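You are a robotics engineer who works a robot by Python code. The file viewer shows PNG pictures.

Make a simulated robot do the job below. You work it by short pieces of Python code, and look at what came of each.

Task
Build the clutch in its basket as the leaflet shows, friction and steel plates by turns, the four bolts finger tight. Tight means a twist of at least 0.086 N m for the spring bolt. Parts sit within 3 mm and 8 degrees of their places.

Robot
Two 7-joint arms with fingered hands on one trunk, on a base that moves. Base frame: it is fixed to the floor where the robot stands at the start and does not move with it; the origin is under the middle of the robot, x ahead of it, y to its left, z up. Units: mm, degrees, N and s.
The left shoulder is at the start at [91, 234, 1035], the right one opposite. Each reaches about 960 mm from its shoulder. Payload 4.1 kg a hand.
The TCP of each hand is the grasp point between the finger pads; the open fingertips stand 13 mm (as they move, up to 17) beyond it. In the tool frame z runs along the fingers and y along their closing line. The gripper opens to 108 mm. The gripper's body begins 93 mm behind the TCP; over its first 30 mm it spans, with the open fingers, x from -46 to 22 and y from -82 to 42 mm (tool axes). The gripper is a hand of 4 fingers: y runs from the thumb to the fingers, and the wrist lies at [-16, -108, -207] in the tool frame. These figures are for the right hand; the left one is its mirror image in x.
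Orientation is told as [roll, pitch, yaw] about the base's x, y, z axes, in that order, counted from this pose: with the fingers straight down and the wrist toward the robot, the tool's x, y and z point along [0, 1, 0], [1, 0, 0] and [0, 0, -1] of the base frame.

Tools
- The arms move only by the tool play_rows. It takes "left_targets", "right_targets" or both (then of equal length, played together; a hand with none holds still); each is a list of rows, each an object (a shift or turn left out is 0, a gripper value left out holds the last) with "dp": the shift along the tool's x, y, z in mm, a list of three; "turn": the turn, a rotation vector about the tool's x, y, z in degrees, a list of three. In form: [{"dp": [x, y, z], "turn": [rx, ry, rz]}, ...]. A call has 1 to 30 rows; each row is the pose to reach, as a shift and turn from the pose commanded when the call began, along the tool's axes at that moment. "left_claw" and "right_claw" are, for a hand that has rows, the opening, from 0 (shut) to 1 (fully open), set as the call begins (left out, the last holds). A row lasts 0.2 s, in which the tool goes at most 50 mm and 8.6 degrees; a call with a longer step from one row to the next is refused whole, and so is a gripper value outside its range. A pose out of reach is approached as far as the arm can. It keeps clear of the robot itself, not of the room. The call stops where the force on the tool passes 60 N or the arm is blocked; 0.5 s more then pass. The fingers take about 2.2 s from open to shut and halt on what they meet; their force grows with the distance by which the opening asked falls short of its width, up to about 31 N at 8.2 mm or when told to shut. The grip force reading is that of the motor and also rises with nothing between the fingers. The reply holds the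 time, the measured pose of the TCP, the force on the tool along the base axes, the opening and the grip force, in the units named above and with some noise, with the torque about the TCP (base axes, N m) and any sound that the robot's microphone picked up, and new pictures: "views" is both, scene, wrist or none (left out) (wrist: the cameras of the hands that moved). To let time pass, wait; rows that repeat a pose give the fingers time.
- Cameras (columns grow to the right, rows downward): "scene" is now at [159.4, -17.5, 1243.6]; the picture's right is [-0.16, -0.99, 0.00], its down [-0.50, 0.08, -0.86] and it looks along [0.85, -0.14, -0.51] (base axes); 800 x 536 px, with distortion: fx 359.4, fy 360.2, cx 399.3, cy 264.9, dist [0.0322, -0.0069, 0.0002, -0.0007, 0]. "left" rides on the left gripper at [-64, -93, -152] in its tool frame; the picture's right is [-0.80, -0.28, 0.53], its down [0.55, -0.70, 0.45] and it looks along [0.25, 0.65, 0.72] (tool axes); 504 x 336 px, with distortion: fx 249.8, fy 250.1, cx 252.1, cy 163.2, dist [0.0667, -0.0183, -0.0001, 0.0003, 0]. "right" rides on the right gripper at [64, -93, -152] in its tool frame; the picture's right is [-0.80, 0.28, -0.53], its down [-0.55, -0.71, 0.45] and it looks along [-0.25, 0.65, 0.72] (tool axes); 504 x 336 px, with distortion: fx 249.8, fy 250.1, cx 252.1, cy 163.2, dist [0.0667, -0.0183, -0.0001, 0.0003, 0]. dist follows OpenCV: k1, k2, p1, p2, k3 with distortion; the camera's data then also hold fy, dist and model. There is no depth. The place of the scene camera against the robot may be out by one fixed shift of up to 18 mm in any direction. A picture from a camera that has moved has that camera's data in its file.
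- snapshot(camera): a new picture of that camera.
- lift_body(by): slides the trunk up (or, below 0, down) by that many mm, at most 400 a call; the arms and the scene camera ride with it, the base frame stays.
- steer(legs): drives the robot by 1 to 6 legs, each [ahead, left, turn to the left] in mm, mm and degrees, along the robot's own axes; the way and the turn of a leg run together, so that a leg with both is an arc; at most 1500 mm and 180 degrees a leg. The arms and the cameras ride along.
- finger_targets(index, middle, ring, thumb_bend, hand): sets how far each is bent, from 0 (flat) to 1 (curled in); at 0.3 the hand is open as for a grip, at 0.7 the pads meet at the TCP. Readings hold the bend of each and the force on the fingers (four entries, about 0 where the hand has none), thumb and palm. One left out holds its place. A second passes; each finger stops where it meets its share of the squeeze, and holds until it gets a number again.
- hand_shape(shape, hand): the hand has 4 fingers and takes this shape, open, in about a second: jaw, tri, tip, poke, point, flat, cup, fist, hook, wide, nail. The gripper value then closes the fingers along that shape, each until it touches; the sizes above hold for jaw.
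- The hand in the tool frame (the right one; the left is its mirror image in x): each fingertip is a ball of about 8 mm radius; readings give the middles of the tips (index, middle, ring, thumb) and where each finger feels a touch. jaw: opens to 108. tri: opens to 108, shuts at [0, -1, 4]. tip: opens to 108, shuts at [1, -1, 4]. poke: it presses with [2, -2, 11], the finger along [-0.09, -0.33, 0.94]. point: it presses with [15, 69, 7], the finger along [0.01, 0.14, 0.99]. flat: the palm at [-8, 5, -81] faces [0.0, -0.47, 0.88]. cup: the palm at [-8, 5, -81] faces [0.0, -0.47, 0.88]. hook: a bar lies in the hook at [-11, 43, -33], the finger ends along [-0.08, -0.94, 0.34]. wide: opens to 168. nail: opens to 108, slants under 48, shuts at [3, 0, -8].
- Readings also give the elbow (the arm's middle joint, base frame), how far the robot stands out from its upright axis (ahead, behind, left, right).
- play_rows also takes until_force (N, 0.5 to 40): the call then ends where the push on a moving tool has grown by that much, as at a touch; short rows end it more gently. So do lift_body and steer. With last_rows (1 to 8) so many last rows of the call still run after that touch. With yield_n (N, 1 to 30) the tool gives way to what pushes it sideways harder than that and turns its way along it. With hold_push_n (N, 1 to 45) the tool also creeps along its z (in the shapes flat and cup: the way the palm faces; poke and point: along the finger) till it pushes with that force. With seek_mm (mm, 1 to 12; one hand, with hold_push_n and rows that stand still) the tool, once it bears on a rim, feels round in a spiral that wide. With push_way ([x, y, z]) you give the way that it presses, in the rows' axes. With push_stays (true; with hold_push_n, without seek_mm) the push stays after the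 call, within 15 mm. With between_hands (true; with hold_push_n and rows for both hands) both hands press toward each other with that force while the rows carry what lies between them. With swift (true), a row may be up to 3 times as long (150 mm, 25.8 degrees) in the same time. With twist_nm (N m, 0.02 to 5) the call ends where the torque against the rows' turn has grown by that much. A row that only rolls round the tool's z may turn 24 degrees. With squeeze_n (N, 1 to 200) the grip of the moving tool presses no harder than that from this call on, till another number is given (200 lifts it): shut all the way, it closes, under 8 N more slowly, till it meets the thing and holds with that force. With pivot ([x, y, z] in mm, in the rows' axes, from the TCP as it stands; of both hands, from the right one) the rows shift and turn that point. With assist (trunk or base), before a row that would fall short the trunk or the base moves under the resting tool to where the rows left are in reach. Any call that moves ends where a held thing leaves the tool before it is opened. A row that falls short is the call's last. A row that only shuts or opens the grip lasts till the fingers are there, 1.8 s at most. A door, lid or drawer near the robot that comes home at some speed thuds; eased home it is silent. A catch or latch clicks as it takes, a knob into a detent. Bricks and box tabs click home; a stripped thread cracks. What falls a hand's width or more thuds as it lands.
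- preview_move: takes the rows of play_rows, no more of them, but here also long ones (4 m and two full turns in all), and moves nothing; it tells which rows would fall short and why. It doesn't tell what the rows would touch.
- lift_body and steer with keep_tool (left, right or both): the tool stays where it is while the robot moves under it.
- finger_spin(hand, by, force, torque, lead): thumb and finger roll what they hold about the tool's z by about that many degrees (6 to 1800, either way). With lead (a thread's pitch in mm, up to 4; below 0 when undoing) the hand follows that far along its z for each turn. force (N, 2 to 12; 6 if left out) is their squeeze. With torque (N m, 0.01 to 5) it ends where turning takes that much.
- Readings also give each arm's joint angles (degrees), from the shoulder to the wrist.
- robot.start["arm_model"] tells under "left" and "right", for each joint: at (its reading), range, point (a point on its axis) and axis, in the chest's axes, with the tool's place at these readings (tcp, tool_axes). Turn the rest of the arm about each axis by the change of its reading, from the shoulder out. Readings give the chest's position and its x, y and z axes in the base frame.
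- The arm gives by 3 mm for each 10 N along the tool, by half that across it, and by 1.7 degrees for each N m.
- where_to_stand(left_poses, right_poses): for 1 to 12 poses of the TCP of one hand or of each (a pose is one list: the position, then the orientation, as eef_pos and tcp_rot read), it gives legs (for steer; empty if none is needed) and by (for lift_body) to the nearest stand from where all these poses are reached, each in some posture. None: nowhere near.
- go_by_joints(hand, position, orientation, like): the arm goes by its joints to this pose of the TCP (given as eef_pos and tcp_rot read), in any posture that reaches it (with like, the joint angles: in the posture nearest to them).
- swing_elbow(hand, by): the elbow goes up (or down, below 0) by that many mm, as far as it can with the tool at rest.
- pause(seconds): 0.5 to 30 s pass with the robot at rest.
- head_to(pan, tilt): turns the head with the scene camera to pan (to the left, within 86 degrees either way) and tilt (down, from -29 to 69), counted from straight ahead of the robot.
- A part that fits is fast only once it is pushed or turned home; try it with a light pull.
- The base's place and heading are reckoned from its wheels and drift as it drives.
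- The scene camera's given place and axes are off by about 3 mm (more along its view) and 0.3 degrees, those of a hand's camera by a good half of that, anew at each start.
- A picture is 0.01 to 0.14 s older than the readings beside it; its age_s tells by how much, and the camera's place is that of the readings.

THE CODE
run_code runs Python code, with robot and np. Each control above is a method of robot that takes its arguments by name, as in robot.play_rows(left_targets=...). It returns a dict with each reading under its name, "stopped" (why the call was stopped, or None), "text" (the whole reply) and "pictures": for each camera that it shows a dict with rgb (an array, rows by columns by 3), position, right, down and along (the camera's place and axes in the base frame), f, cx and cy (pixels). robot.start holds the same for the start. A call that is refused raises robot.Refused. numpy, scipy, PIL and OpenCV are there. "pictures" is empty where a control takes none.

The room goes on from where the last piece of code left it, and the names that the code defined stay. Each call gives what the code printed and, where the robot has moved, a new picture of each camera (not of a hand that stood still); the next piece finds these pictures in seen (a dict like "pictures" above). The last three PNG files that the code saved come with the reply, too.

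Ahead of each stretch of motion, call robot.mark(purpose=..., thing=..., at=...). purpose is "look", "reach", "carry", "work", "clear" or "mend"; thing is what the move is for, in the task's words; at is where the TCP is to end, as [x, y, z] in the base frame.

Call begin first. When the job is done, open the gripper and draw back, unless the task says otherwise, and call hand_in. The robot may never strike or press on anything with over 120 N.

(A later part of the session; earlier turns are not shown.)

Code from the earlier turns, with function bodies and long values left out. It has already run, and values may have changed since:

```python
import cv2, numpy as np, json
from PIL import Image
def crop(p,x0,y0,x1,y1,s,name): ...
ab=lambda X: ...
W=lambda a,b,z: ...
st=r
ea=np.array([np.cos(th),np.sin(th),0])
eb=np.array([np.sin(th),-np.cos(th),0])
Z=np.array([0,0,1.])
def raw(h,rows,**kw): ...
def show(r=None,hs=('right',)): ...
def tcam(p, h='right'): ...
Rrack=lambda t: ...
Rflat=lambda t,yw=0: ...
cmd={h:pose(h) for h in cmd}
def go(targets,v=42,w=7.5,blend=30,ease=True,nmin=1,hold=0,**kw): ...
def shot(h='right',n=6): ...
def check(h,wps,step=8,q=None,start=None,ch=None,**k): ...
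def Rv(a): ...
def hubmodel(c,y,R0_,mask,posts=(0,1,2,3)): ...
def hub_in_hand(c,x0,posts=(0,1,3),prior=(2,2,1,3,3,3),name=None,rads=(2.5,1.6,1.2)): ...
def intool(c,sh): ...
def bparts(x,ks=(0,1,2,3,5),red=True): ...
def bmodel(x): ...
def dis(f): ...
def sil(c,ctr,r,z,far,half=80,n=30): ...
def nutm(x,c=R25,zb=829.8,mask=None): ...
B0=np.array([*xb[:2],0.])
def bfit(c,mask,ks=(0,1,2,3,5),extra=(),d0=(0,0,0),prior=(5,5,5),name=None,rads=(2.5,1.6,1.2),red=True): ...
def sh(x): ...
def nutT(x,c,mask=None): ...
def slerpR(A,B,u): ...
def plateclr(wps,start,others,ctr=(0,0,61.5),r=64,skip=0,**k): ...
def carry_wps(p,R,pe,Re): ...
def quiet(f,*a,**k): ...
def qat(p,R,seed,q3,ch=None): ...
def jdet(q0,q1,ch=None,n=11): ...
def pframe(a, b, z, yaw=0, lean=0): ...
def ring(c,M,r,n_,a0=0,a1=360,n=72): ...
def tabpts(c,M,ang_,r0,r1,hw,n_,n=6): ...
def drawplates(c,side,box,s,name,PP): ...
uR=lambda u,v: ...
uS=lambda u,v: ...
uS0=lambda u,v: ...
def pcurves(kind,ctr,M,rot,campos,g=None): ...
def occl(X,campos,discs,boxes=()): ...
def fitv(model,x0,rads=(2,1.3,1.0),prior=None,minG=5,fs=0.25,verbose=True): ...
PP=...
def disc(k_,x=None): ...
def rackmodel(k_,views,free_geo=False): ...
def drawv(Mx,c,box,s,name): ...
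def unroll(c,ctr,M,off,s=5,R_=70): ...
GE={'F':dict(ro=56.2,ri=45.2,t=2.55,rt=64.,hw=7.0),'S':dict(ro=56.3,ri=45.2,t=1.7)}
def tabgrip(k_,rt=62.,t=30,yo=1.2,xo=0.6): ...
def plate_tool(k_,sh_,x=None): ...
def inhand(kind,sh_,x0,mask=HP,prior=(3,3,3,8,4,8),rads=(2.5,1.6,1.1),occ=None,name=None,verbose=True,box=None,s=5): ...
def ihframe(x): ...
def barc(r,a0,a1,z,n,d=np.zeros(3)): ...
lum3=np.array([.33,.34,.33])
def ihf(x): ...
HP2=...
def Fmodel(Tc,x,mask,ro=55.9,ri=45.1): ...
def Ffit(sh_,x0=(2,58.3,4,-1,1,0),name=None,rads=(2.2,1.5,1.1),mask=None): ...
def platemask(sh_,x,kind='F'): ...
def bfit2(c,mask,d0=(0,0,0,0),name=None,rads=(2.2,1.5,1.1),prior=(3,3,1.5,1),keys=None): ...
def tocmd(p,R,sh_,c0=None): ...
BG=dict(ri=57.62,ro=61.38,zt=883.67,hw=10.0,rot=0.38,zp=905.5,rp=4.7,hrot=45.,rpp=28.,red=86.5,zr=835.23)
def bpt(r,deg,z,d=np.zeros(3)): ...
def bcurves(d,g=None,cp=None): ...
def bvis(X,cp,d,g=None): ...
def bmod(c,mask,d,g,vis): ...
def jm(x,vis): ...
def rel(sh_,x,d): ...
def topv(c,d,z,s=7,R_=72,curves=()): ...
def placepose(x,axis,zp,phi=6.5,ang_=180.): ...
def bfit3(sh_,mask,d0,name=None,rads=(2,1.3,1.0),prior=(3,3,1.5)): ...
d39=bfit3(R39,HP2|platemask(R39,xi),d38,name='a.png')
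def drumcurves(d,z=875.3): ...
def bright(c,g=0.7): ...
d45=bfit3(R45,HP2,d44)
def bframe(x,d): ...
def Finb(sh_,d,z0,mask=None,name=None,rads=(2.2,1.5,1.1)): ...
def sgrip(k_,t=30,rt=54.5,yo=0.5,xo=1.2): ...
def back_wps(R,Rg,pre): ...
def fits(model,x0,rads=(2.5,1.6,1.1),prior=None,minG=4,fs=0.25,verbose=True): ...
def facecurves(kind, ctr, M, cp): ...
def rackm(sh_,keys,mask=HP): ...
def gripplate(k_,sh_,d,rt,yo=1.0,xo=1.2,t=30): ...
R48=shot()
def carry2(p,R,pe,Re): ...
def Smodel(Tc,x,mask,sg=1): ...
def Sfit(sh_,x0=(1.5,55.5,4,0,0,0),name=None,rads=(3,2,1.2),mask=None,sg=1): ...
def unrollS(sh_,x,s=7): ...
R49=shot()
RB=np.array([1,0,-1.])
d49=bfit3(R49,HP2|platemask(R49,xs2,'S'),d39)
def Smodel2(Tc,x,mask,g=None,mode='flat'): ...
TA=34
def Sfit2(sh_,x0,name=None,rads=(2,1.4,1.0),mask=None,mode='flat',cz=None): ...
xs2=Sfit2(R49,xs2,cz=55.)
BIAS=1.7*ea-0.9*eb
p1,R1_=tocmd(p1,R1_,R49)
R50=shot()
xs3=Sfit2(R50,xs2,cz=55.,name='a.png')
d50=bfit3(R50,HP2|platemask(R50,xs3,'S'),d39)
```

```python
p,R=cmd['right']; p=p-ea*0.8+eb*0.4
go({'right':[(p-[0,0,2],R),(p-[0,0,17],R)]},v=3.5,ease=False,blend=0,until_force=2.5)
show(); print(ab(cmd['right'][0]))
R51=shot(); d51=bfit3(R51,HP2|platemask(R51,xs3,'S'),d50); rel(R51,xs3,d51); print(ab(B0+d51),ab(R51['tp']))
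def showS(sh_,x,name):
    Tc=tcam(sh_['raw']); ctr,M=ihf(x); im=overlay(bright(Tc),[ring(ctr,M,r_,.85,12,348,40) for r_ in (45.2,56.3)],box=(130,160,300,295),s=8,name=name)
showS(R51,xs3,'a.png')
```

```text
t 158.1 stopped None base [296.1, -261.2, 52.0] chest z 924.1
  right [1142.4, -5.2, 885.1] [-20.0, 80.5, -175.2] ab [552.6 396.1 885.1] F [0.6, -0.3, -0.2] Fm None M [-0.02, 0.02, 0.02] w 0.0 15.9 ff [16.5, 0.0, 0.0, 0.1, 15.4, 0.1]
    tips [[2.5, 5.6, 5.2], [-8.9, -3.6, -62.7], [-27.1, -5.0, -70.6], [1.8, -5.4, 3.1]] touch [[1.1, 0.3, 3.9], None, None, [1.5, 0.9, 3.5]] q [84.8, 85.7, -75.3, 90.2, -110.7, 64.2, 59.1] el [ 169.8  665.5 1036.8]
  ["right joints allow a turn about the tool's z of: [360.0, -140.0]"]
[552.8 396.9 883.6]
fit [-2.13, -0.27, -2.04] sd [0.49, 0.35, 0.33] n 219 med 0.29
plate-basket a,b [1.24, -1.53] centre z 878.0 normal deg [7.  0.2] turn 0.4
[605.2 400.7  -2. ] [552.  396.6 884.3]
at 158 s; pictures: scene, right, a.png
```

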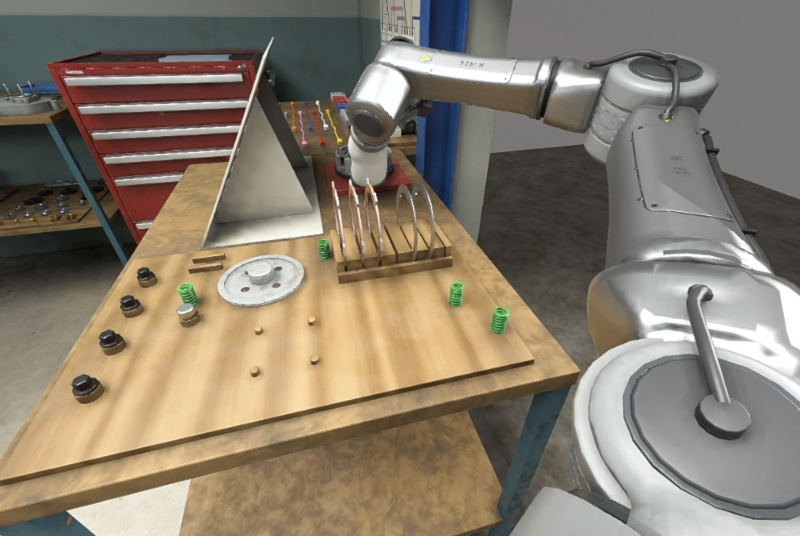

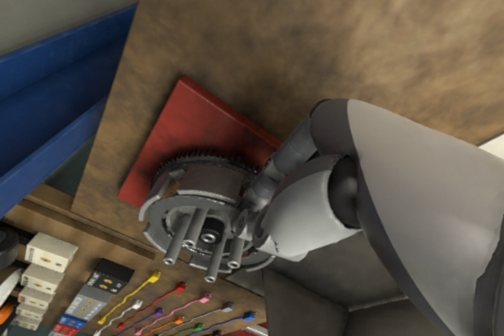

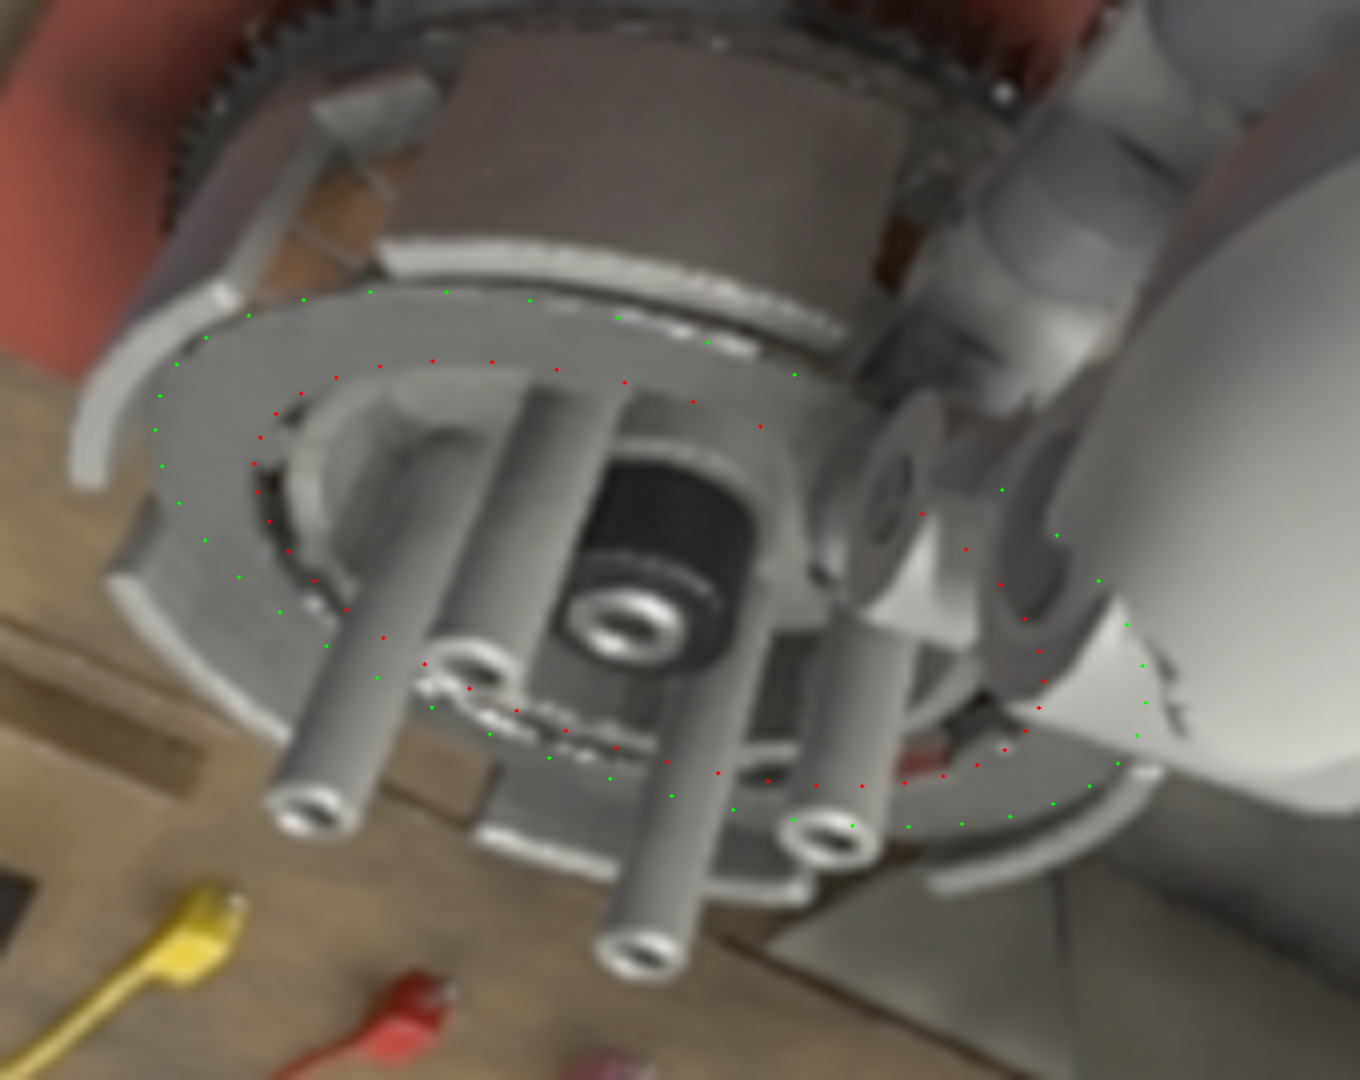

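```python
R51b=shot(n=16)
def topv2(c,d,z,s=9,R_=62,g=0.75):
    im=topv(bright(c,g),d,z,s,R_)
    for an in BG['hrot']+30*np.arange(12):
        for r_ in (30,33):
            e=bpt(r_,an,0)-B0; cv2.circle(im,(int((e@eb+R_)*s),int((R_-e@ea)*s)),2,(255,0,0),-1)
    return im
Image.fromarray(topv2(R51b,d51,875.5)).save('a.png')
crop(bright(R51b,0.8),145,195,280,280,11,'b.png');
```

```text
at 158 s; pictures: a.png, b.png
```

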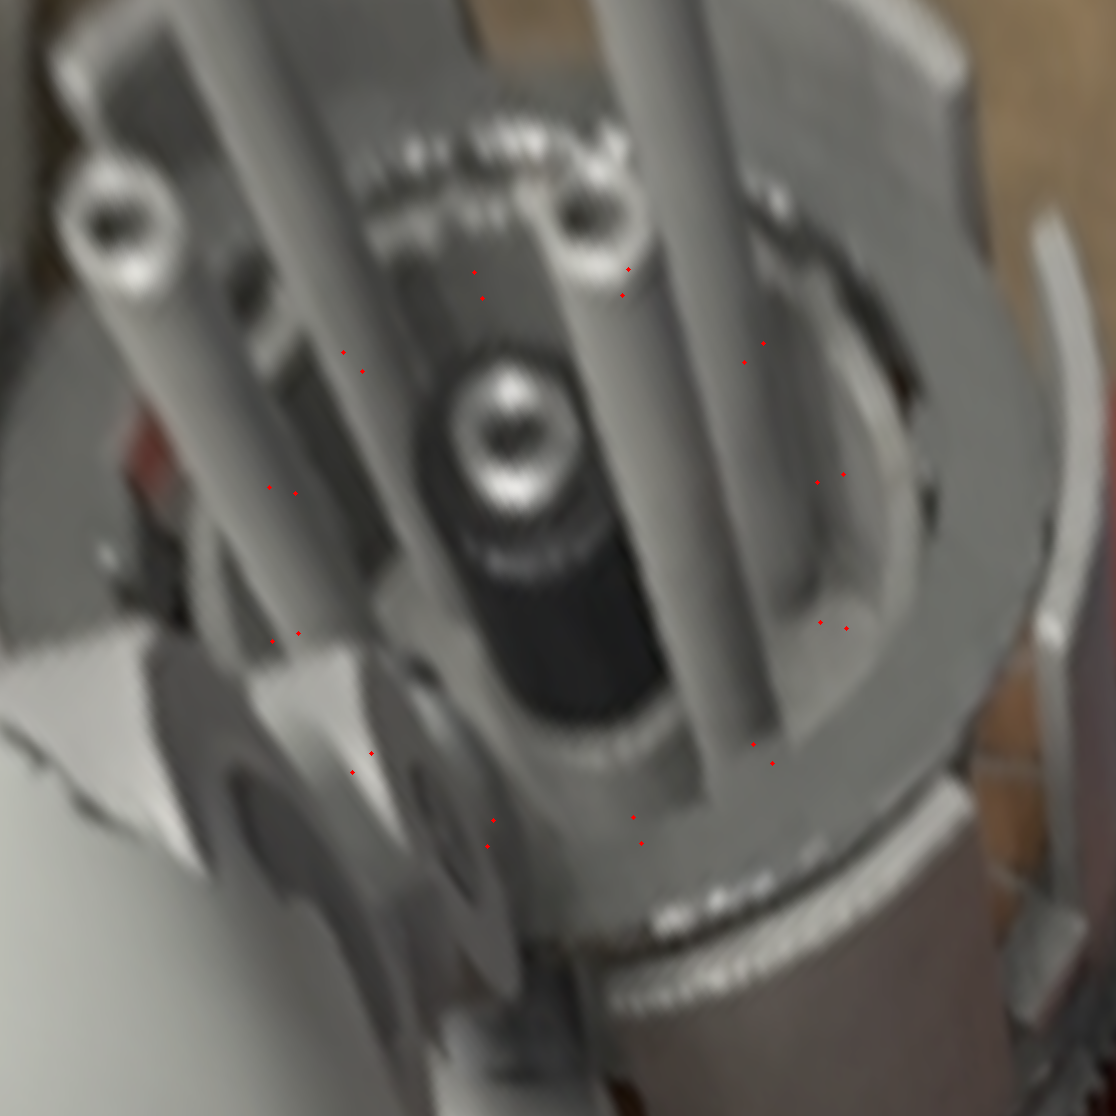

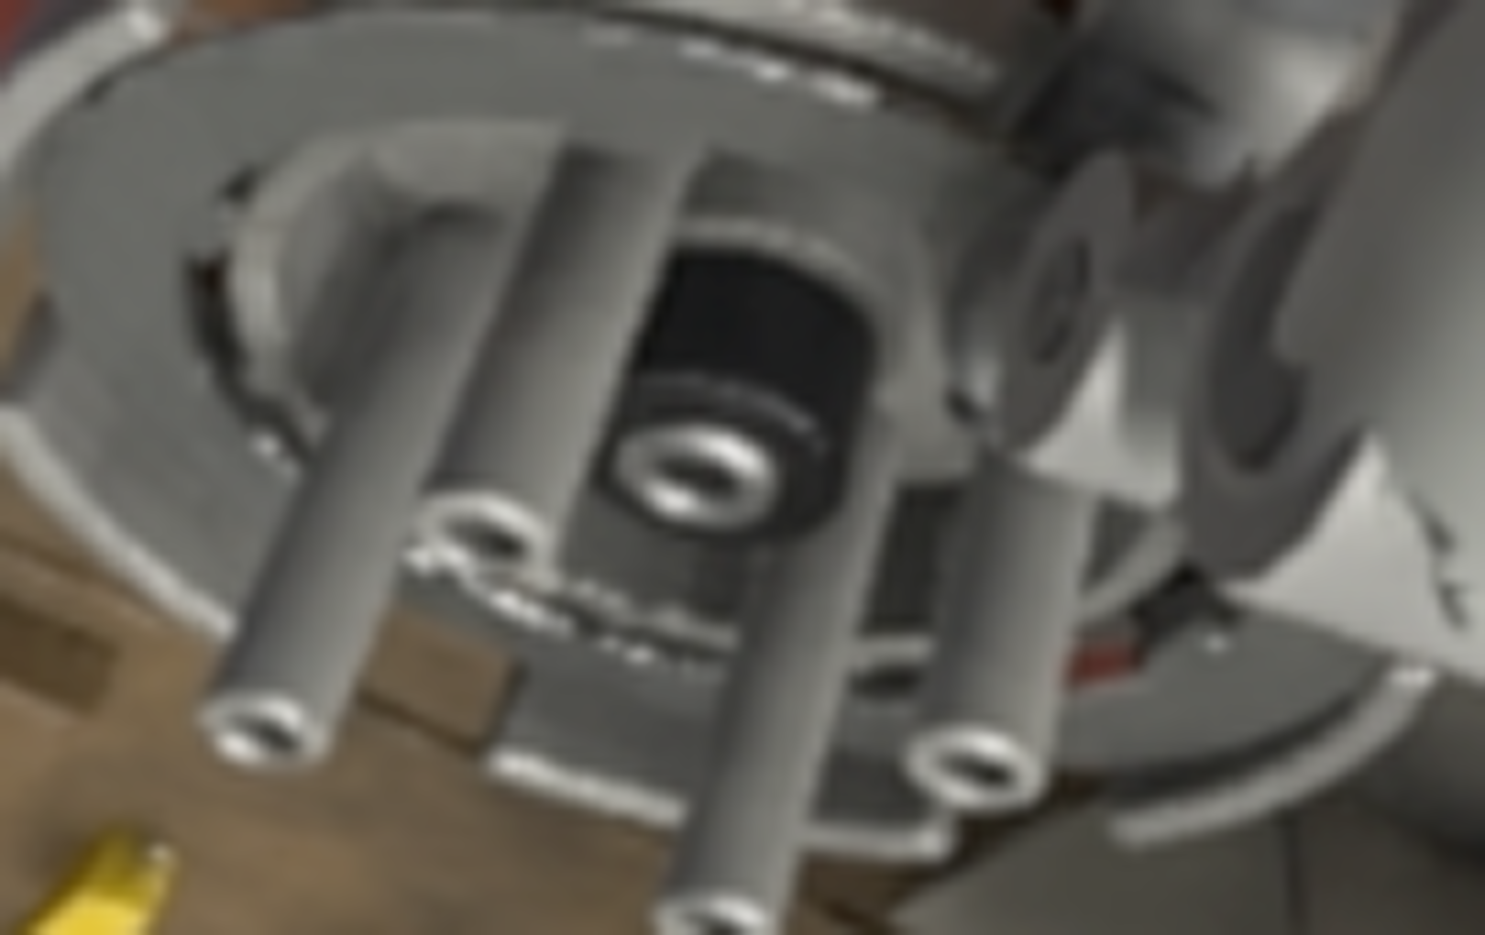

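```python
p,R=cmd['right']
go({'right':[(p+ea*1.2+eb*0.1,Rot.from_rotvec(np.radians(-0.7)*Z).as_matrix()@R)]},v=2,ease=False,hold=2)
show(); Fm=np.array(st['right_mean force']); print('F a,b,z',Fm@ea,Fm@eb,Fm[2])
R52=shot(n=10); d52=bfit3(R52,HP2|platemask(R52,xs3,'S'),d50); rel(R52,xs3,d52); print(ab(B0+d52),ab(R52['tp']))
showS(R52,xs3,'a.png')
```

```text
t 158.8 stopped None base [296.1, -261.2, 52.0] chest z 924.0
  right [1144.0, -6.4, 884.7] [-20.1, 80.9, -176.2] ab [553.5 397.8 884.7] F [0.5, -0.9, -1.1] Fm [0.44, -0.73, 0.04] M [-0.01, 0.0, -0.01] w 0.0 16.0 ff [15.9, 0.0, 0.1, 0.0, 15.1, 0.1]
    tips [[2.5, 5.6, 5.2], [-8.9, -3.6, -62.7], [-27.1, -5.0, -70.6], [2.2, -5.4, 2.8]] touch [[2.8, 0.9, 3.5], None, None, [2.4, -0.5, 3.3]] q [84.8, 85.3, -75.4, 89.9, -111.5, 64.6, 60.0] el [ 172.2  660.  1037.6]
  ["right joints allow a turn about the tool's z of: [360.0, -140.0]"]
F a,b,z 0.10504225191741026 0.8458523070324507 0.04
fit [-2.55, -1.08, -2.06] sd [0.53, 0.34, 0.36] n 213 med 0.29
plate-basket a,b [3.48, -0.36] centre z 878.2 normal deg [6.6 0.1] turn -0.4
[604.4 401.3  -2.1] [553.5 397.6 883.9]
at 159 s; pictures: scene, a.png
```

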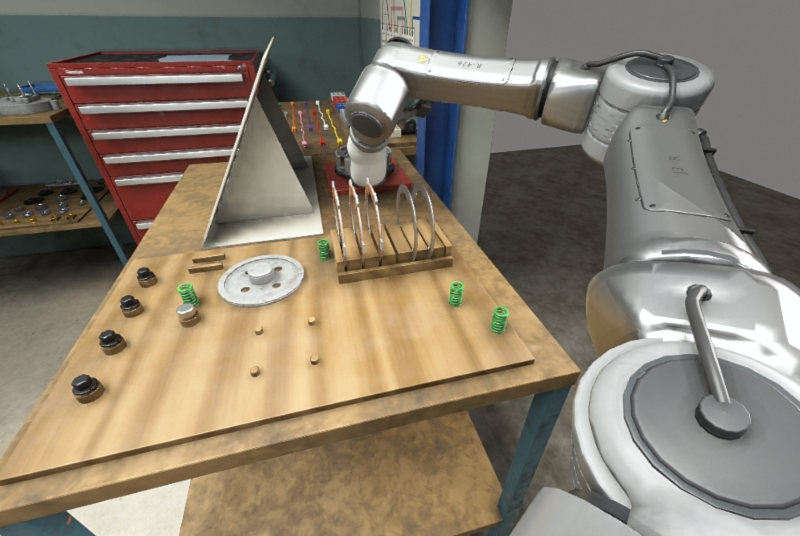

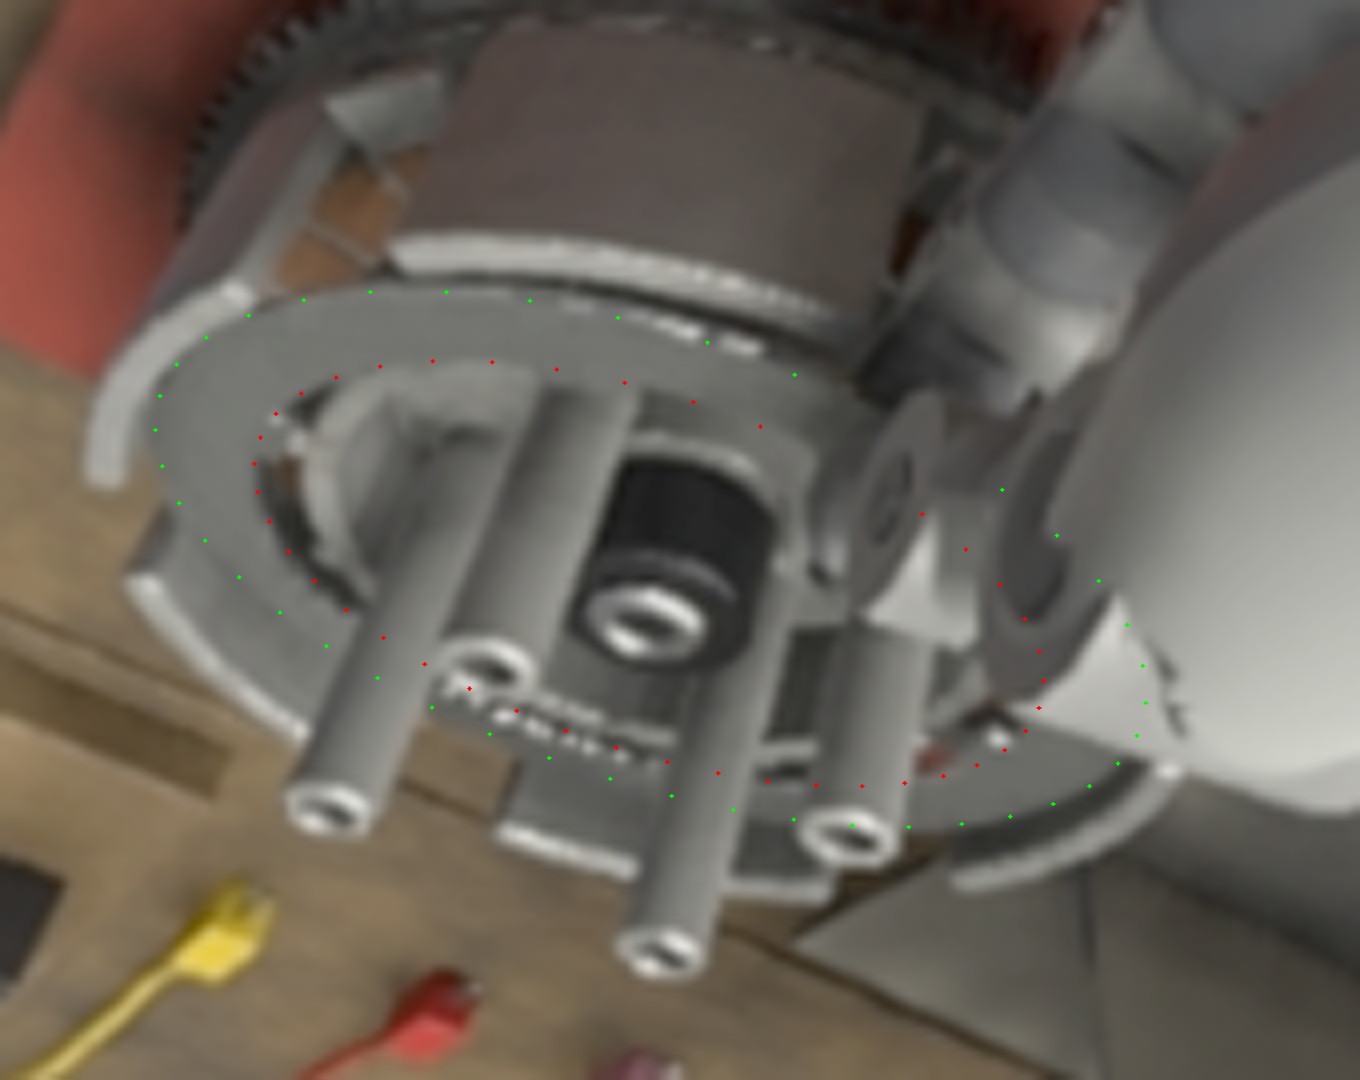

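```python
p,R=cmd['right']
go({'right':[(p-[0,0,4]-0.3*ea,R)]},v=2,ease=False,until_force=3)
show()
R53=shot(n=10); d53=bfit3(R53,HP2|platemask(R53,xs3,'S'),d50); rel(R53,xs3,d53); print(ab(B0+d53),ab(R53['tp']))
showS(R53,xs3,'a.png')
```

```text
t 159.9 stopped None base [296.1, -261.2, 52.0] chest z 924.1
  right [1143.5, -4.5, 880.6] [-19.9, 80.9, -176.0] ab [553.9 395.9 880.6] F [0.6, -0.4, -0.9] Fm None M [-0.03, 0.03, 0.02] w 0.0 16.6 ff [16.4, 0.0, 0.0, 0.0, 15.2, 0.0]
    tips [[2.5, 5.6, 5.2], [-8.9, -3.6, -62.7], [-27.1, -5.0, -70.6], [1.2, -6.6, 3.6]] touch [[1.6, 1.6, 4.0], None, None, [2.0, -0.6, 2.8]] q [84.5, 85.2, -75.5, 90.4, -111.9, 64.5, 60.6] el [ 175.4  661.  1036.5]
  ["right joints allow a turn about the tool's z of: [360.0, -140.0]"]
fit [-1.67, -0.14, -1.52] sd [0.55, 0.39, 0.3] n 229 med 0.3
plate-basket a,b [2.35, -0.83] centre z 873.9 normal deg [6.6 0.1] turn -0.3
[605.6 400.8  -1.5] [553.6 396.7 880.2]
at 160 s; pictures: scene, right, a.png
```

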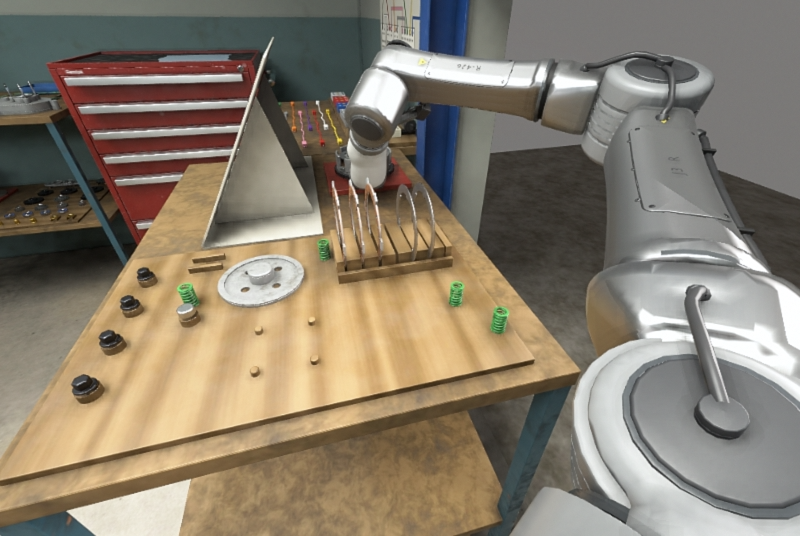

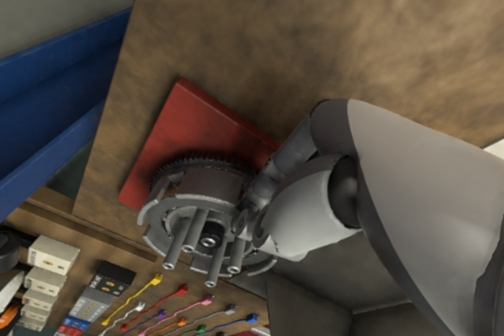

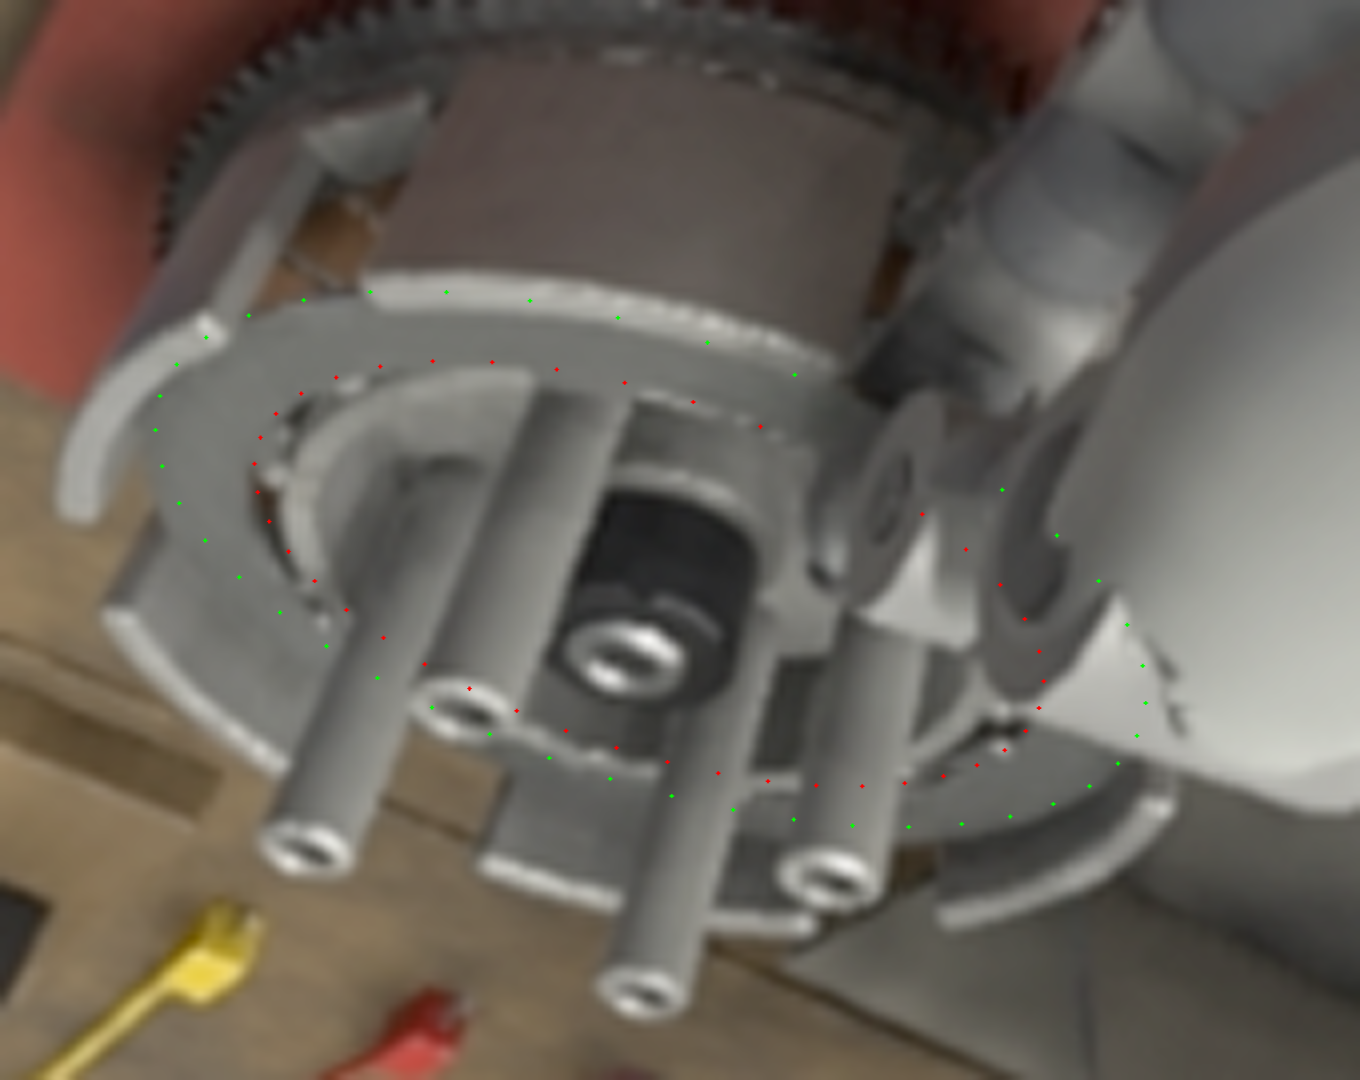

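```python
p,R=cmd['right']
go({'right':[(p-[0,0,4.3],R)]},v=2.2,ease=False,until_force=3)
print(st['stopped'],st['right_contact_force'],ab(np.array(st['right_eef_pos'])))
def release(thing,back=23):
    p,R=cmd['right']; p=p.copy()
    robot.mark(purpose='clear',thing=thing,at=[float(v) for v in np.array([*(p-ea*36)[:2],948])])
    raw('right',[{'dp':[0,0,0]}],right_claw=0.045)
    print('open',st['right_contact_force'],st['right_finger forces'])
    go({'right':[(p-ea*back+[0,0,1],R)]},v=6)
    print('out',st['right_contact_force'],st['right_finger forces'],[l for l in st['text'].split('\n') if 'heard' in l])
    q=p-ea*36; q[2]=948
    go({'right':[(p-ea*(back+4)+[0,0,25],R),(q,Rflat(20))]},v=22,blend=10); show()
release('steel plate',back=21)
R54=shot(n=10); d54=bfit3(R54,HP2,d45); print(ab(B0+d54))
overlay(bright(R54),[bpt(56.3,np.arange(170,310,4.),863.9,d54)],box=(140,150,270,270),s=10,name='a.png');
```

```text
None [-0.1, -0.6, 2.0] [553.7 397.6 876.5]
open [-0.3, -2.8, 3.4] [10.3, 0.0, 0.0, 0.0, 4.2, 0.0]
out [0.2, 0.5, 0.4] [0.0, 0.1, 0.0, 0.0, 0.1, 0.0] []
t 165.5 stopped None base [296.1, -261.2, 52.0] chest z 923.3
  right [1108.9, -21.6, 948.8] [0.2, 69.9, -155.7] ab [515.3 397.4 948.8] F [-0.1, -0.6, -0.1] Fm None M [0.0, 0.01, -0.05] w 3.6 0.1 ff [0.0, 0.0, 0.0, 0.1, 0.0, 0.0]
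    tips [[1.1, 9.7, 4.5], [-10.3, -3.4, -51.7], [-26.7, -7.3, -60.0], [0.6, -10.7, 3.6]] touch None q [93.3, 84.8, -73.8, 84.9, -98.6, 81.6, 49.0] el [ 169.   652.3 1065.3]
  ["right joints allow a turn about the tool's z of: [90.0, -150.0]"]
fit [-2.19, -0.76, -1.63] sd [0.57, 0.37, 0.66] n 316 med 0.3
[604.9 401.1  -1.6]
at 165 s; pictures: scene, right, a.png
```

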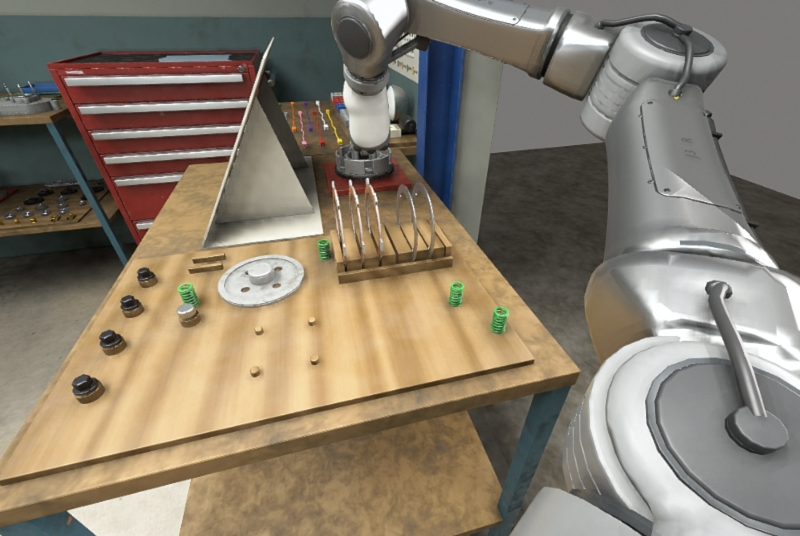

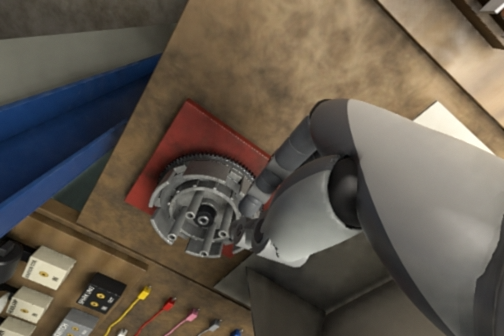

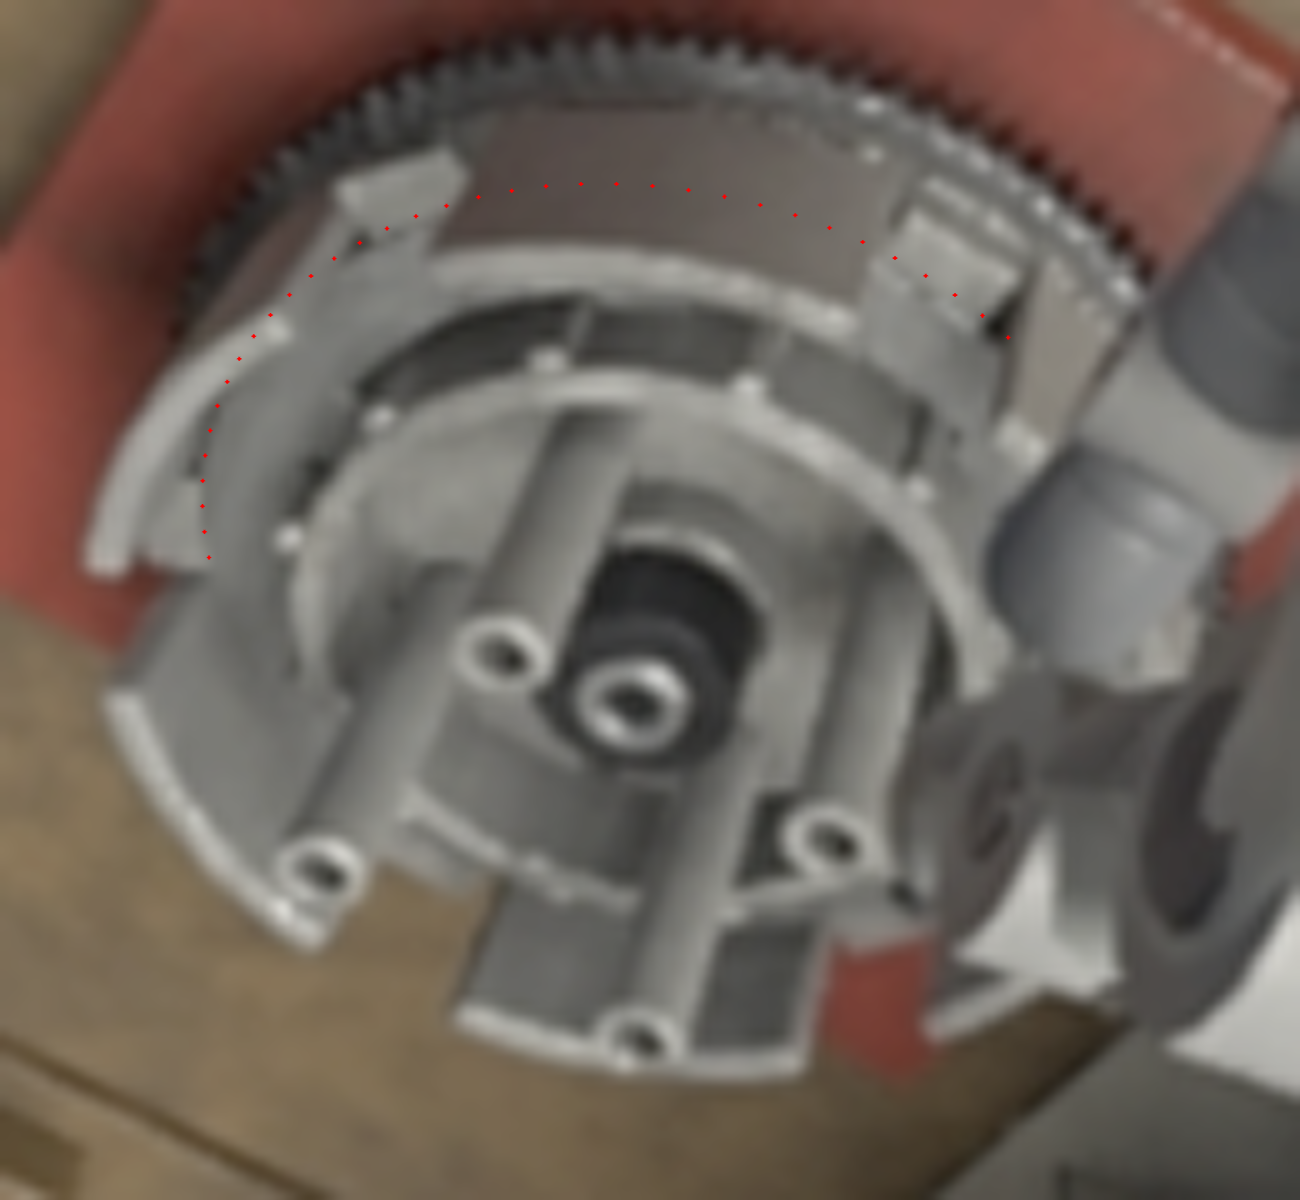

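```python
def doormargin(wps):
    o,tx=quiet(check,'right',wps,step=100); l=tx.strip().split('\n')[-1]; print(l); return eval(l[l.index('{'):l.index('}')+1])
def reachplate(k_,rt,t=30,thing=None):
    pg,Rg=tabgrip(k_,rt,t,1.0,1.2); pre=pg-Rg[:,2]*28; p,R=cmd['right']
    wps=back_wps(R,Rg,pre); m=doormargin(wps); assert m['door']>=12 and m['leaf']>25
    robot.mark(purpose='reach',thing='friction plate' if k_[0]=='F' else 'steel plate',at=[float(v) for v in pg])
    go({'right':wps},v=36,blend=25)
    assert not st['stopped']
    sh_=shot(); d=fits(rackm(sh_,list(PP)),[0,-0.8,0],prior=[2,2,1]); d1=fits(rackm(sh_,[k_]),d,prior=[.5,1,.3])
    drawv([rackm(sh_,list(PP))(d,True)],sh_,(110,110,300,300),5,'a.png')
    return sh_,d,d1
R55,d55,d55b=reachplate('F3',59.); show()
print('cmd-true',ab(cmd['right'][0])-ab(R55['tp'])+d55)
```

```text
worst {'leaf': 78, 'rack': 32, 'door': 46, 'post': 224, 'bench': 94} err 0.0 dq 2.8 end q [ 91.7 112.8 -64.  124.3 -65.6  57.3 145.6] el [  25.4  774.3 1071.3]
fit [-0.77, -1.2, -0.19] sd [0.15, 0.07, 0.22] n 467 med 0.2
fit [-0.85, -1.22, -0.47] sd [0.29, 0.18, 0.29] n 111 med 0.12
t 169.2 stopped None base [296.1, -261.2, 52.0] chest z 924.6
  right [827.3, -106.6, 962.8] [-30.3, 0.0, 113.9] ab [223.5 360.6 962.8] F [-0.6, 0.3, -0.1] Fm None M [-0.03, 0.03, -0.04] w 3.6 0.0 ff [0.0, 0.0, 0.0, 0.0, 0.1, 0.0]
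    tips [[1.1, 9.7, 4.5], [-10.3, -3.4, -51.7], [-26.7, -7.3, -60.0], [0.6, -10.7, 3.6]] touch None q [89.7, 113.1, -62.5, 124.7, -66.2, 56.4, 145.5] el [  23.4  773.4 1076.8]
  ["right joints allow a turn about the tool's z of: [10.0, -330.0]"]
cmd-true [ 0.3 -2.4  1.3]
at 169 s; pictures: scene, right, a.png
```

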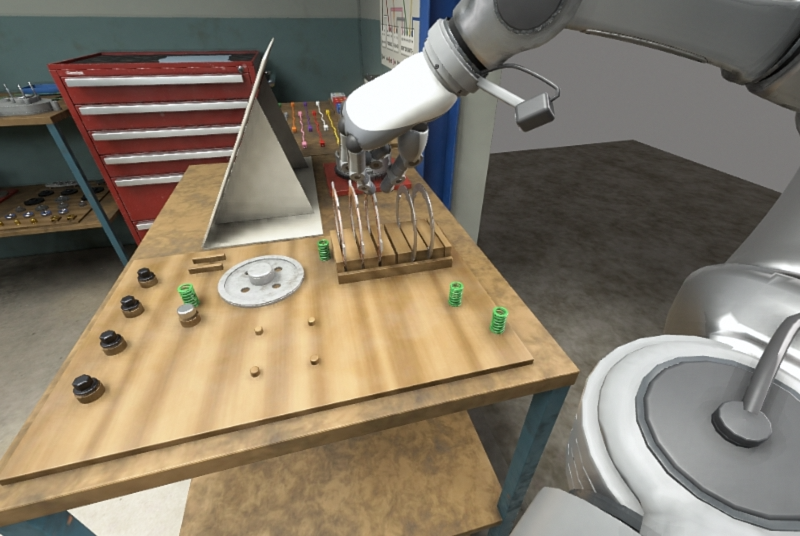

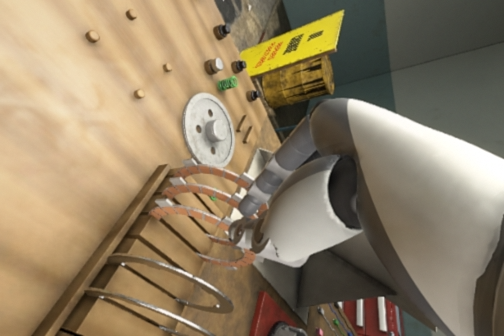

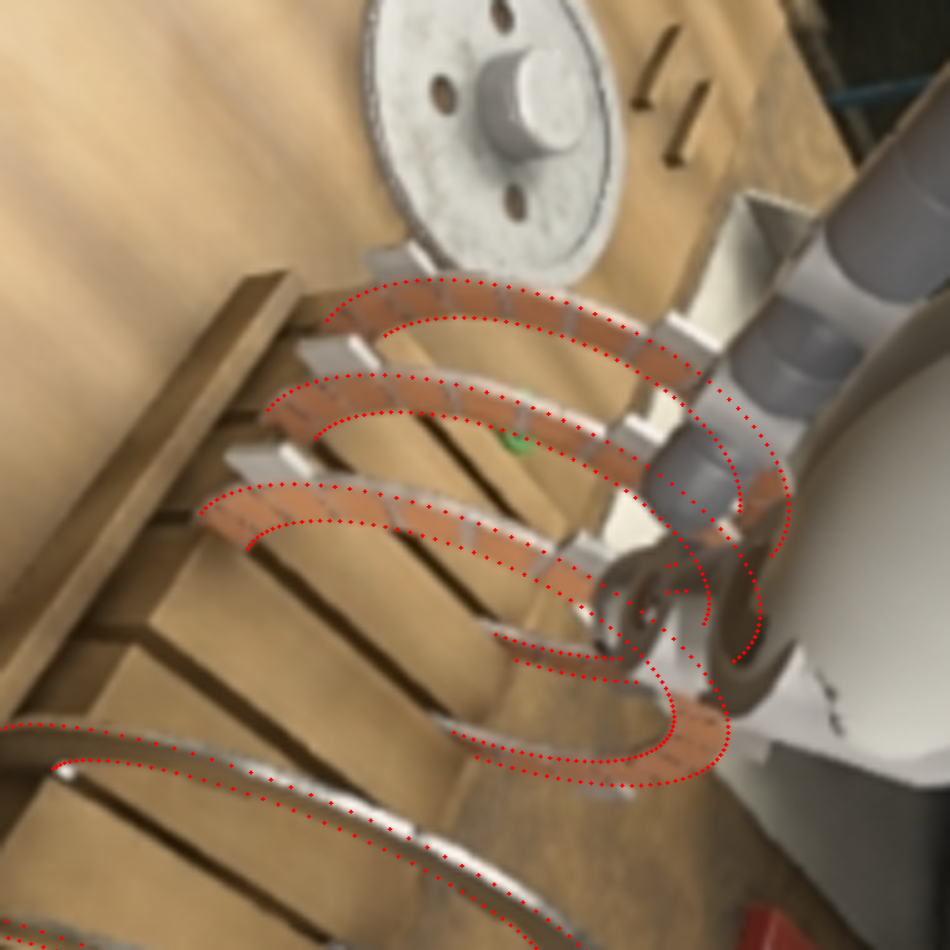

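```python
def gripplate(k_,sh_,d,rt,yo=0.9,xo=1.2,t=30):
    pg,Rg=tabgrip(k_,rt,t,yo,xo); e=(cmd['right'][0]-sh_['tp'])+ea*d[0]+eb*d[1]+Z*d[2]
    pg=pg+0.6*(e@eb)*eb-0.2*eb+0.4*((e@ea)*ea+e[2]*Z)
    go({'right':[(pg-Rg[:,2]*15,Rg),(pg,Rg)]},v=5,ease=False,blend=3,until_force=3)
    print(st['stopped'],st['right_finger forces'],ab(cmd['right'][0]),ab(np.array(st['right_eef_pos'])))
    if st['stopped']: return False
    raw('right',[{'dp':[0,0,0]}],right_claw=0.0,squeeze_n=16); print(st['right_finger forces'],st['right_touch'])
    return min(st['right_finger forces'][0],st['right_finger forces'][4])>3
D0=np.array(W(605.0,400.9,0)-B0)+[0,0,-1.9]
def carryplate(k_,xpred,ang_,zp=910):
    p,R=cmd['right']; p=p.copy(); kind=k_[0]; oth=[o for o in PP if o!=k_]
    pe,Re=placepose(xpred,B0+D0+BIAS,zp,6.5,ang_)
    a_,b_,z_=ab(p); R2=Rrack(52); db=401-b_
    w1=[(p+[0,0,46],R)]
    w2=[(W(a_+68,b_+db*0.12,1022),R2),(W(430,401-db*0.25,1004),slerpR(R2,Re,0.62)),(pe-ea*10+[0,0,42],Re),(pe+[0,0,16],Re),(pe,Re)]
    m=doormargin(w1+w2); assert m['door']>=10
    plateclr(w2,w1[0],oth,ctr=(2,-4,58.5 if kind=='F' else 55),r=64 if kind=='F' else 57)
    robot.mark(purpose='carry',thing='friction plate' if kind=='F' else 'steel plate',at=[float(v) for v in pe-[0,0,30]])
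    rows=sample([(p,R)]+w1,v=14,ease=True)
    go({'right':w1},v=14)
    assert not st['stopped'] and st['right_finger forces'][0]>8, st['text']
    del PP[k_]
    go({'right':w2},v=32,w=6,blend=16); show()
XF=np.array([2.5,58.4,4.15,-1.15,1.6,0.2])
if gripplate('F3',R55,d55b,59.):
    carryplate('F3',XF,180+BG['rot'])
    R56=shot(); xi=Ffit(R56,XF,name='a.png',rads=(3.5,2.2,1.5,1.1)); d56=bfit3(R56,HP2|platemask(R56,xi),D0); rel(R56,xi,d56); print(ab(B0+d56),ab(R56['tp']),ab(cmd['right'][0]))
```

```text
None [1.4, 0.0, 0.0, 0.0, 0.0, 0.1] [238.4 356.8 939.8] [239.6 356.3 938.3]
[7.7, 0.0, 0.0, 0.0, 7.5, 0.1] [[1.3, 1.2, 4.3], None, None, [1.4, -2.0, 3.0]]
worst {'leaf': 85, 'rack': 36, 'door': 40, 'post': 202, 'bench': 38} err 0.0 dq 2.5 end q [  85.2   85.7  -72.5   88.4 -107.7   68.3   53. ] el [ 169.   663.6 1041.8]
plate {'leaf': 82, 'F1': 51, 'F2': 27, 'S1': 37, 'S2': 55, 'base': 43}
t 179.4 stopped None base [296.1, -261.2, 52.0] chest z 924.5
  right [1141.1, -10.5, 910.9] [-7.9, 79.7, -162.0] ab [549.2 400.4 910.9] F [-0.2, -0.6, -0.2] Fm None M [-0.02, 0.02, 0.03] w 0.1 16.1 ff [14.4, 0.0, 0.0, 0.0, 14.1, 0.0]
    tips [[2.4, 6.0, 3.3], [-9.0, -2.5, -62.9], [-26.8, -5.1, -70.6], [1.3, -7.6, 2.7]] touch [[2.4, 0.9, 3.7], None, None, [2.3, -1.7, 3.3]] q [87.5, 86.4, -75.3, 88.7, -107.4, 67.2, 53.7] el [ 165.8  663.6 1048.5]
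  ["right joints allow a turn about the tool's z of: [360.0, -140.0]"]
fit [3.01, 55.39, 1.94, -1.98, 1.81, 0.39] sd [0.1, 0.41, 0.1, 0.13, 0.23, 0.19] n [94, 95, 4, 6, 4, 4, 6, 4, 4, 6, 4, 1, 6, 4, 0, 0, 3] med 0.2
fit [-1.51, 0.38, -2.53] sd [0.5, 0.4, 0.53] n 195 med 0.27
plate-basket a,b [-2.11, 1.42] centre z 904.8 normal deg [ 8.2 -0.8] turn -0.3
[606.  400.3  -2.5] [549.1 400.7 910.8] [548.7 399.7 909.1]
at 179 s; pictures: scene, right, a.png
```

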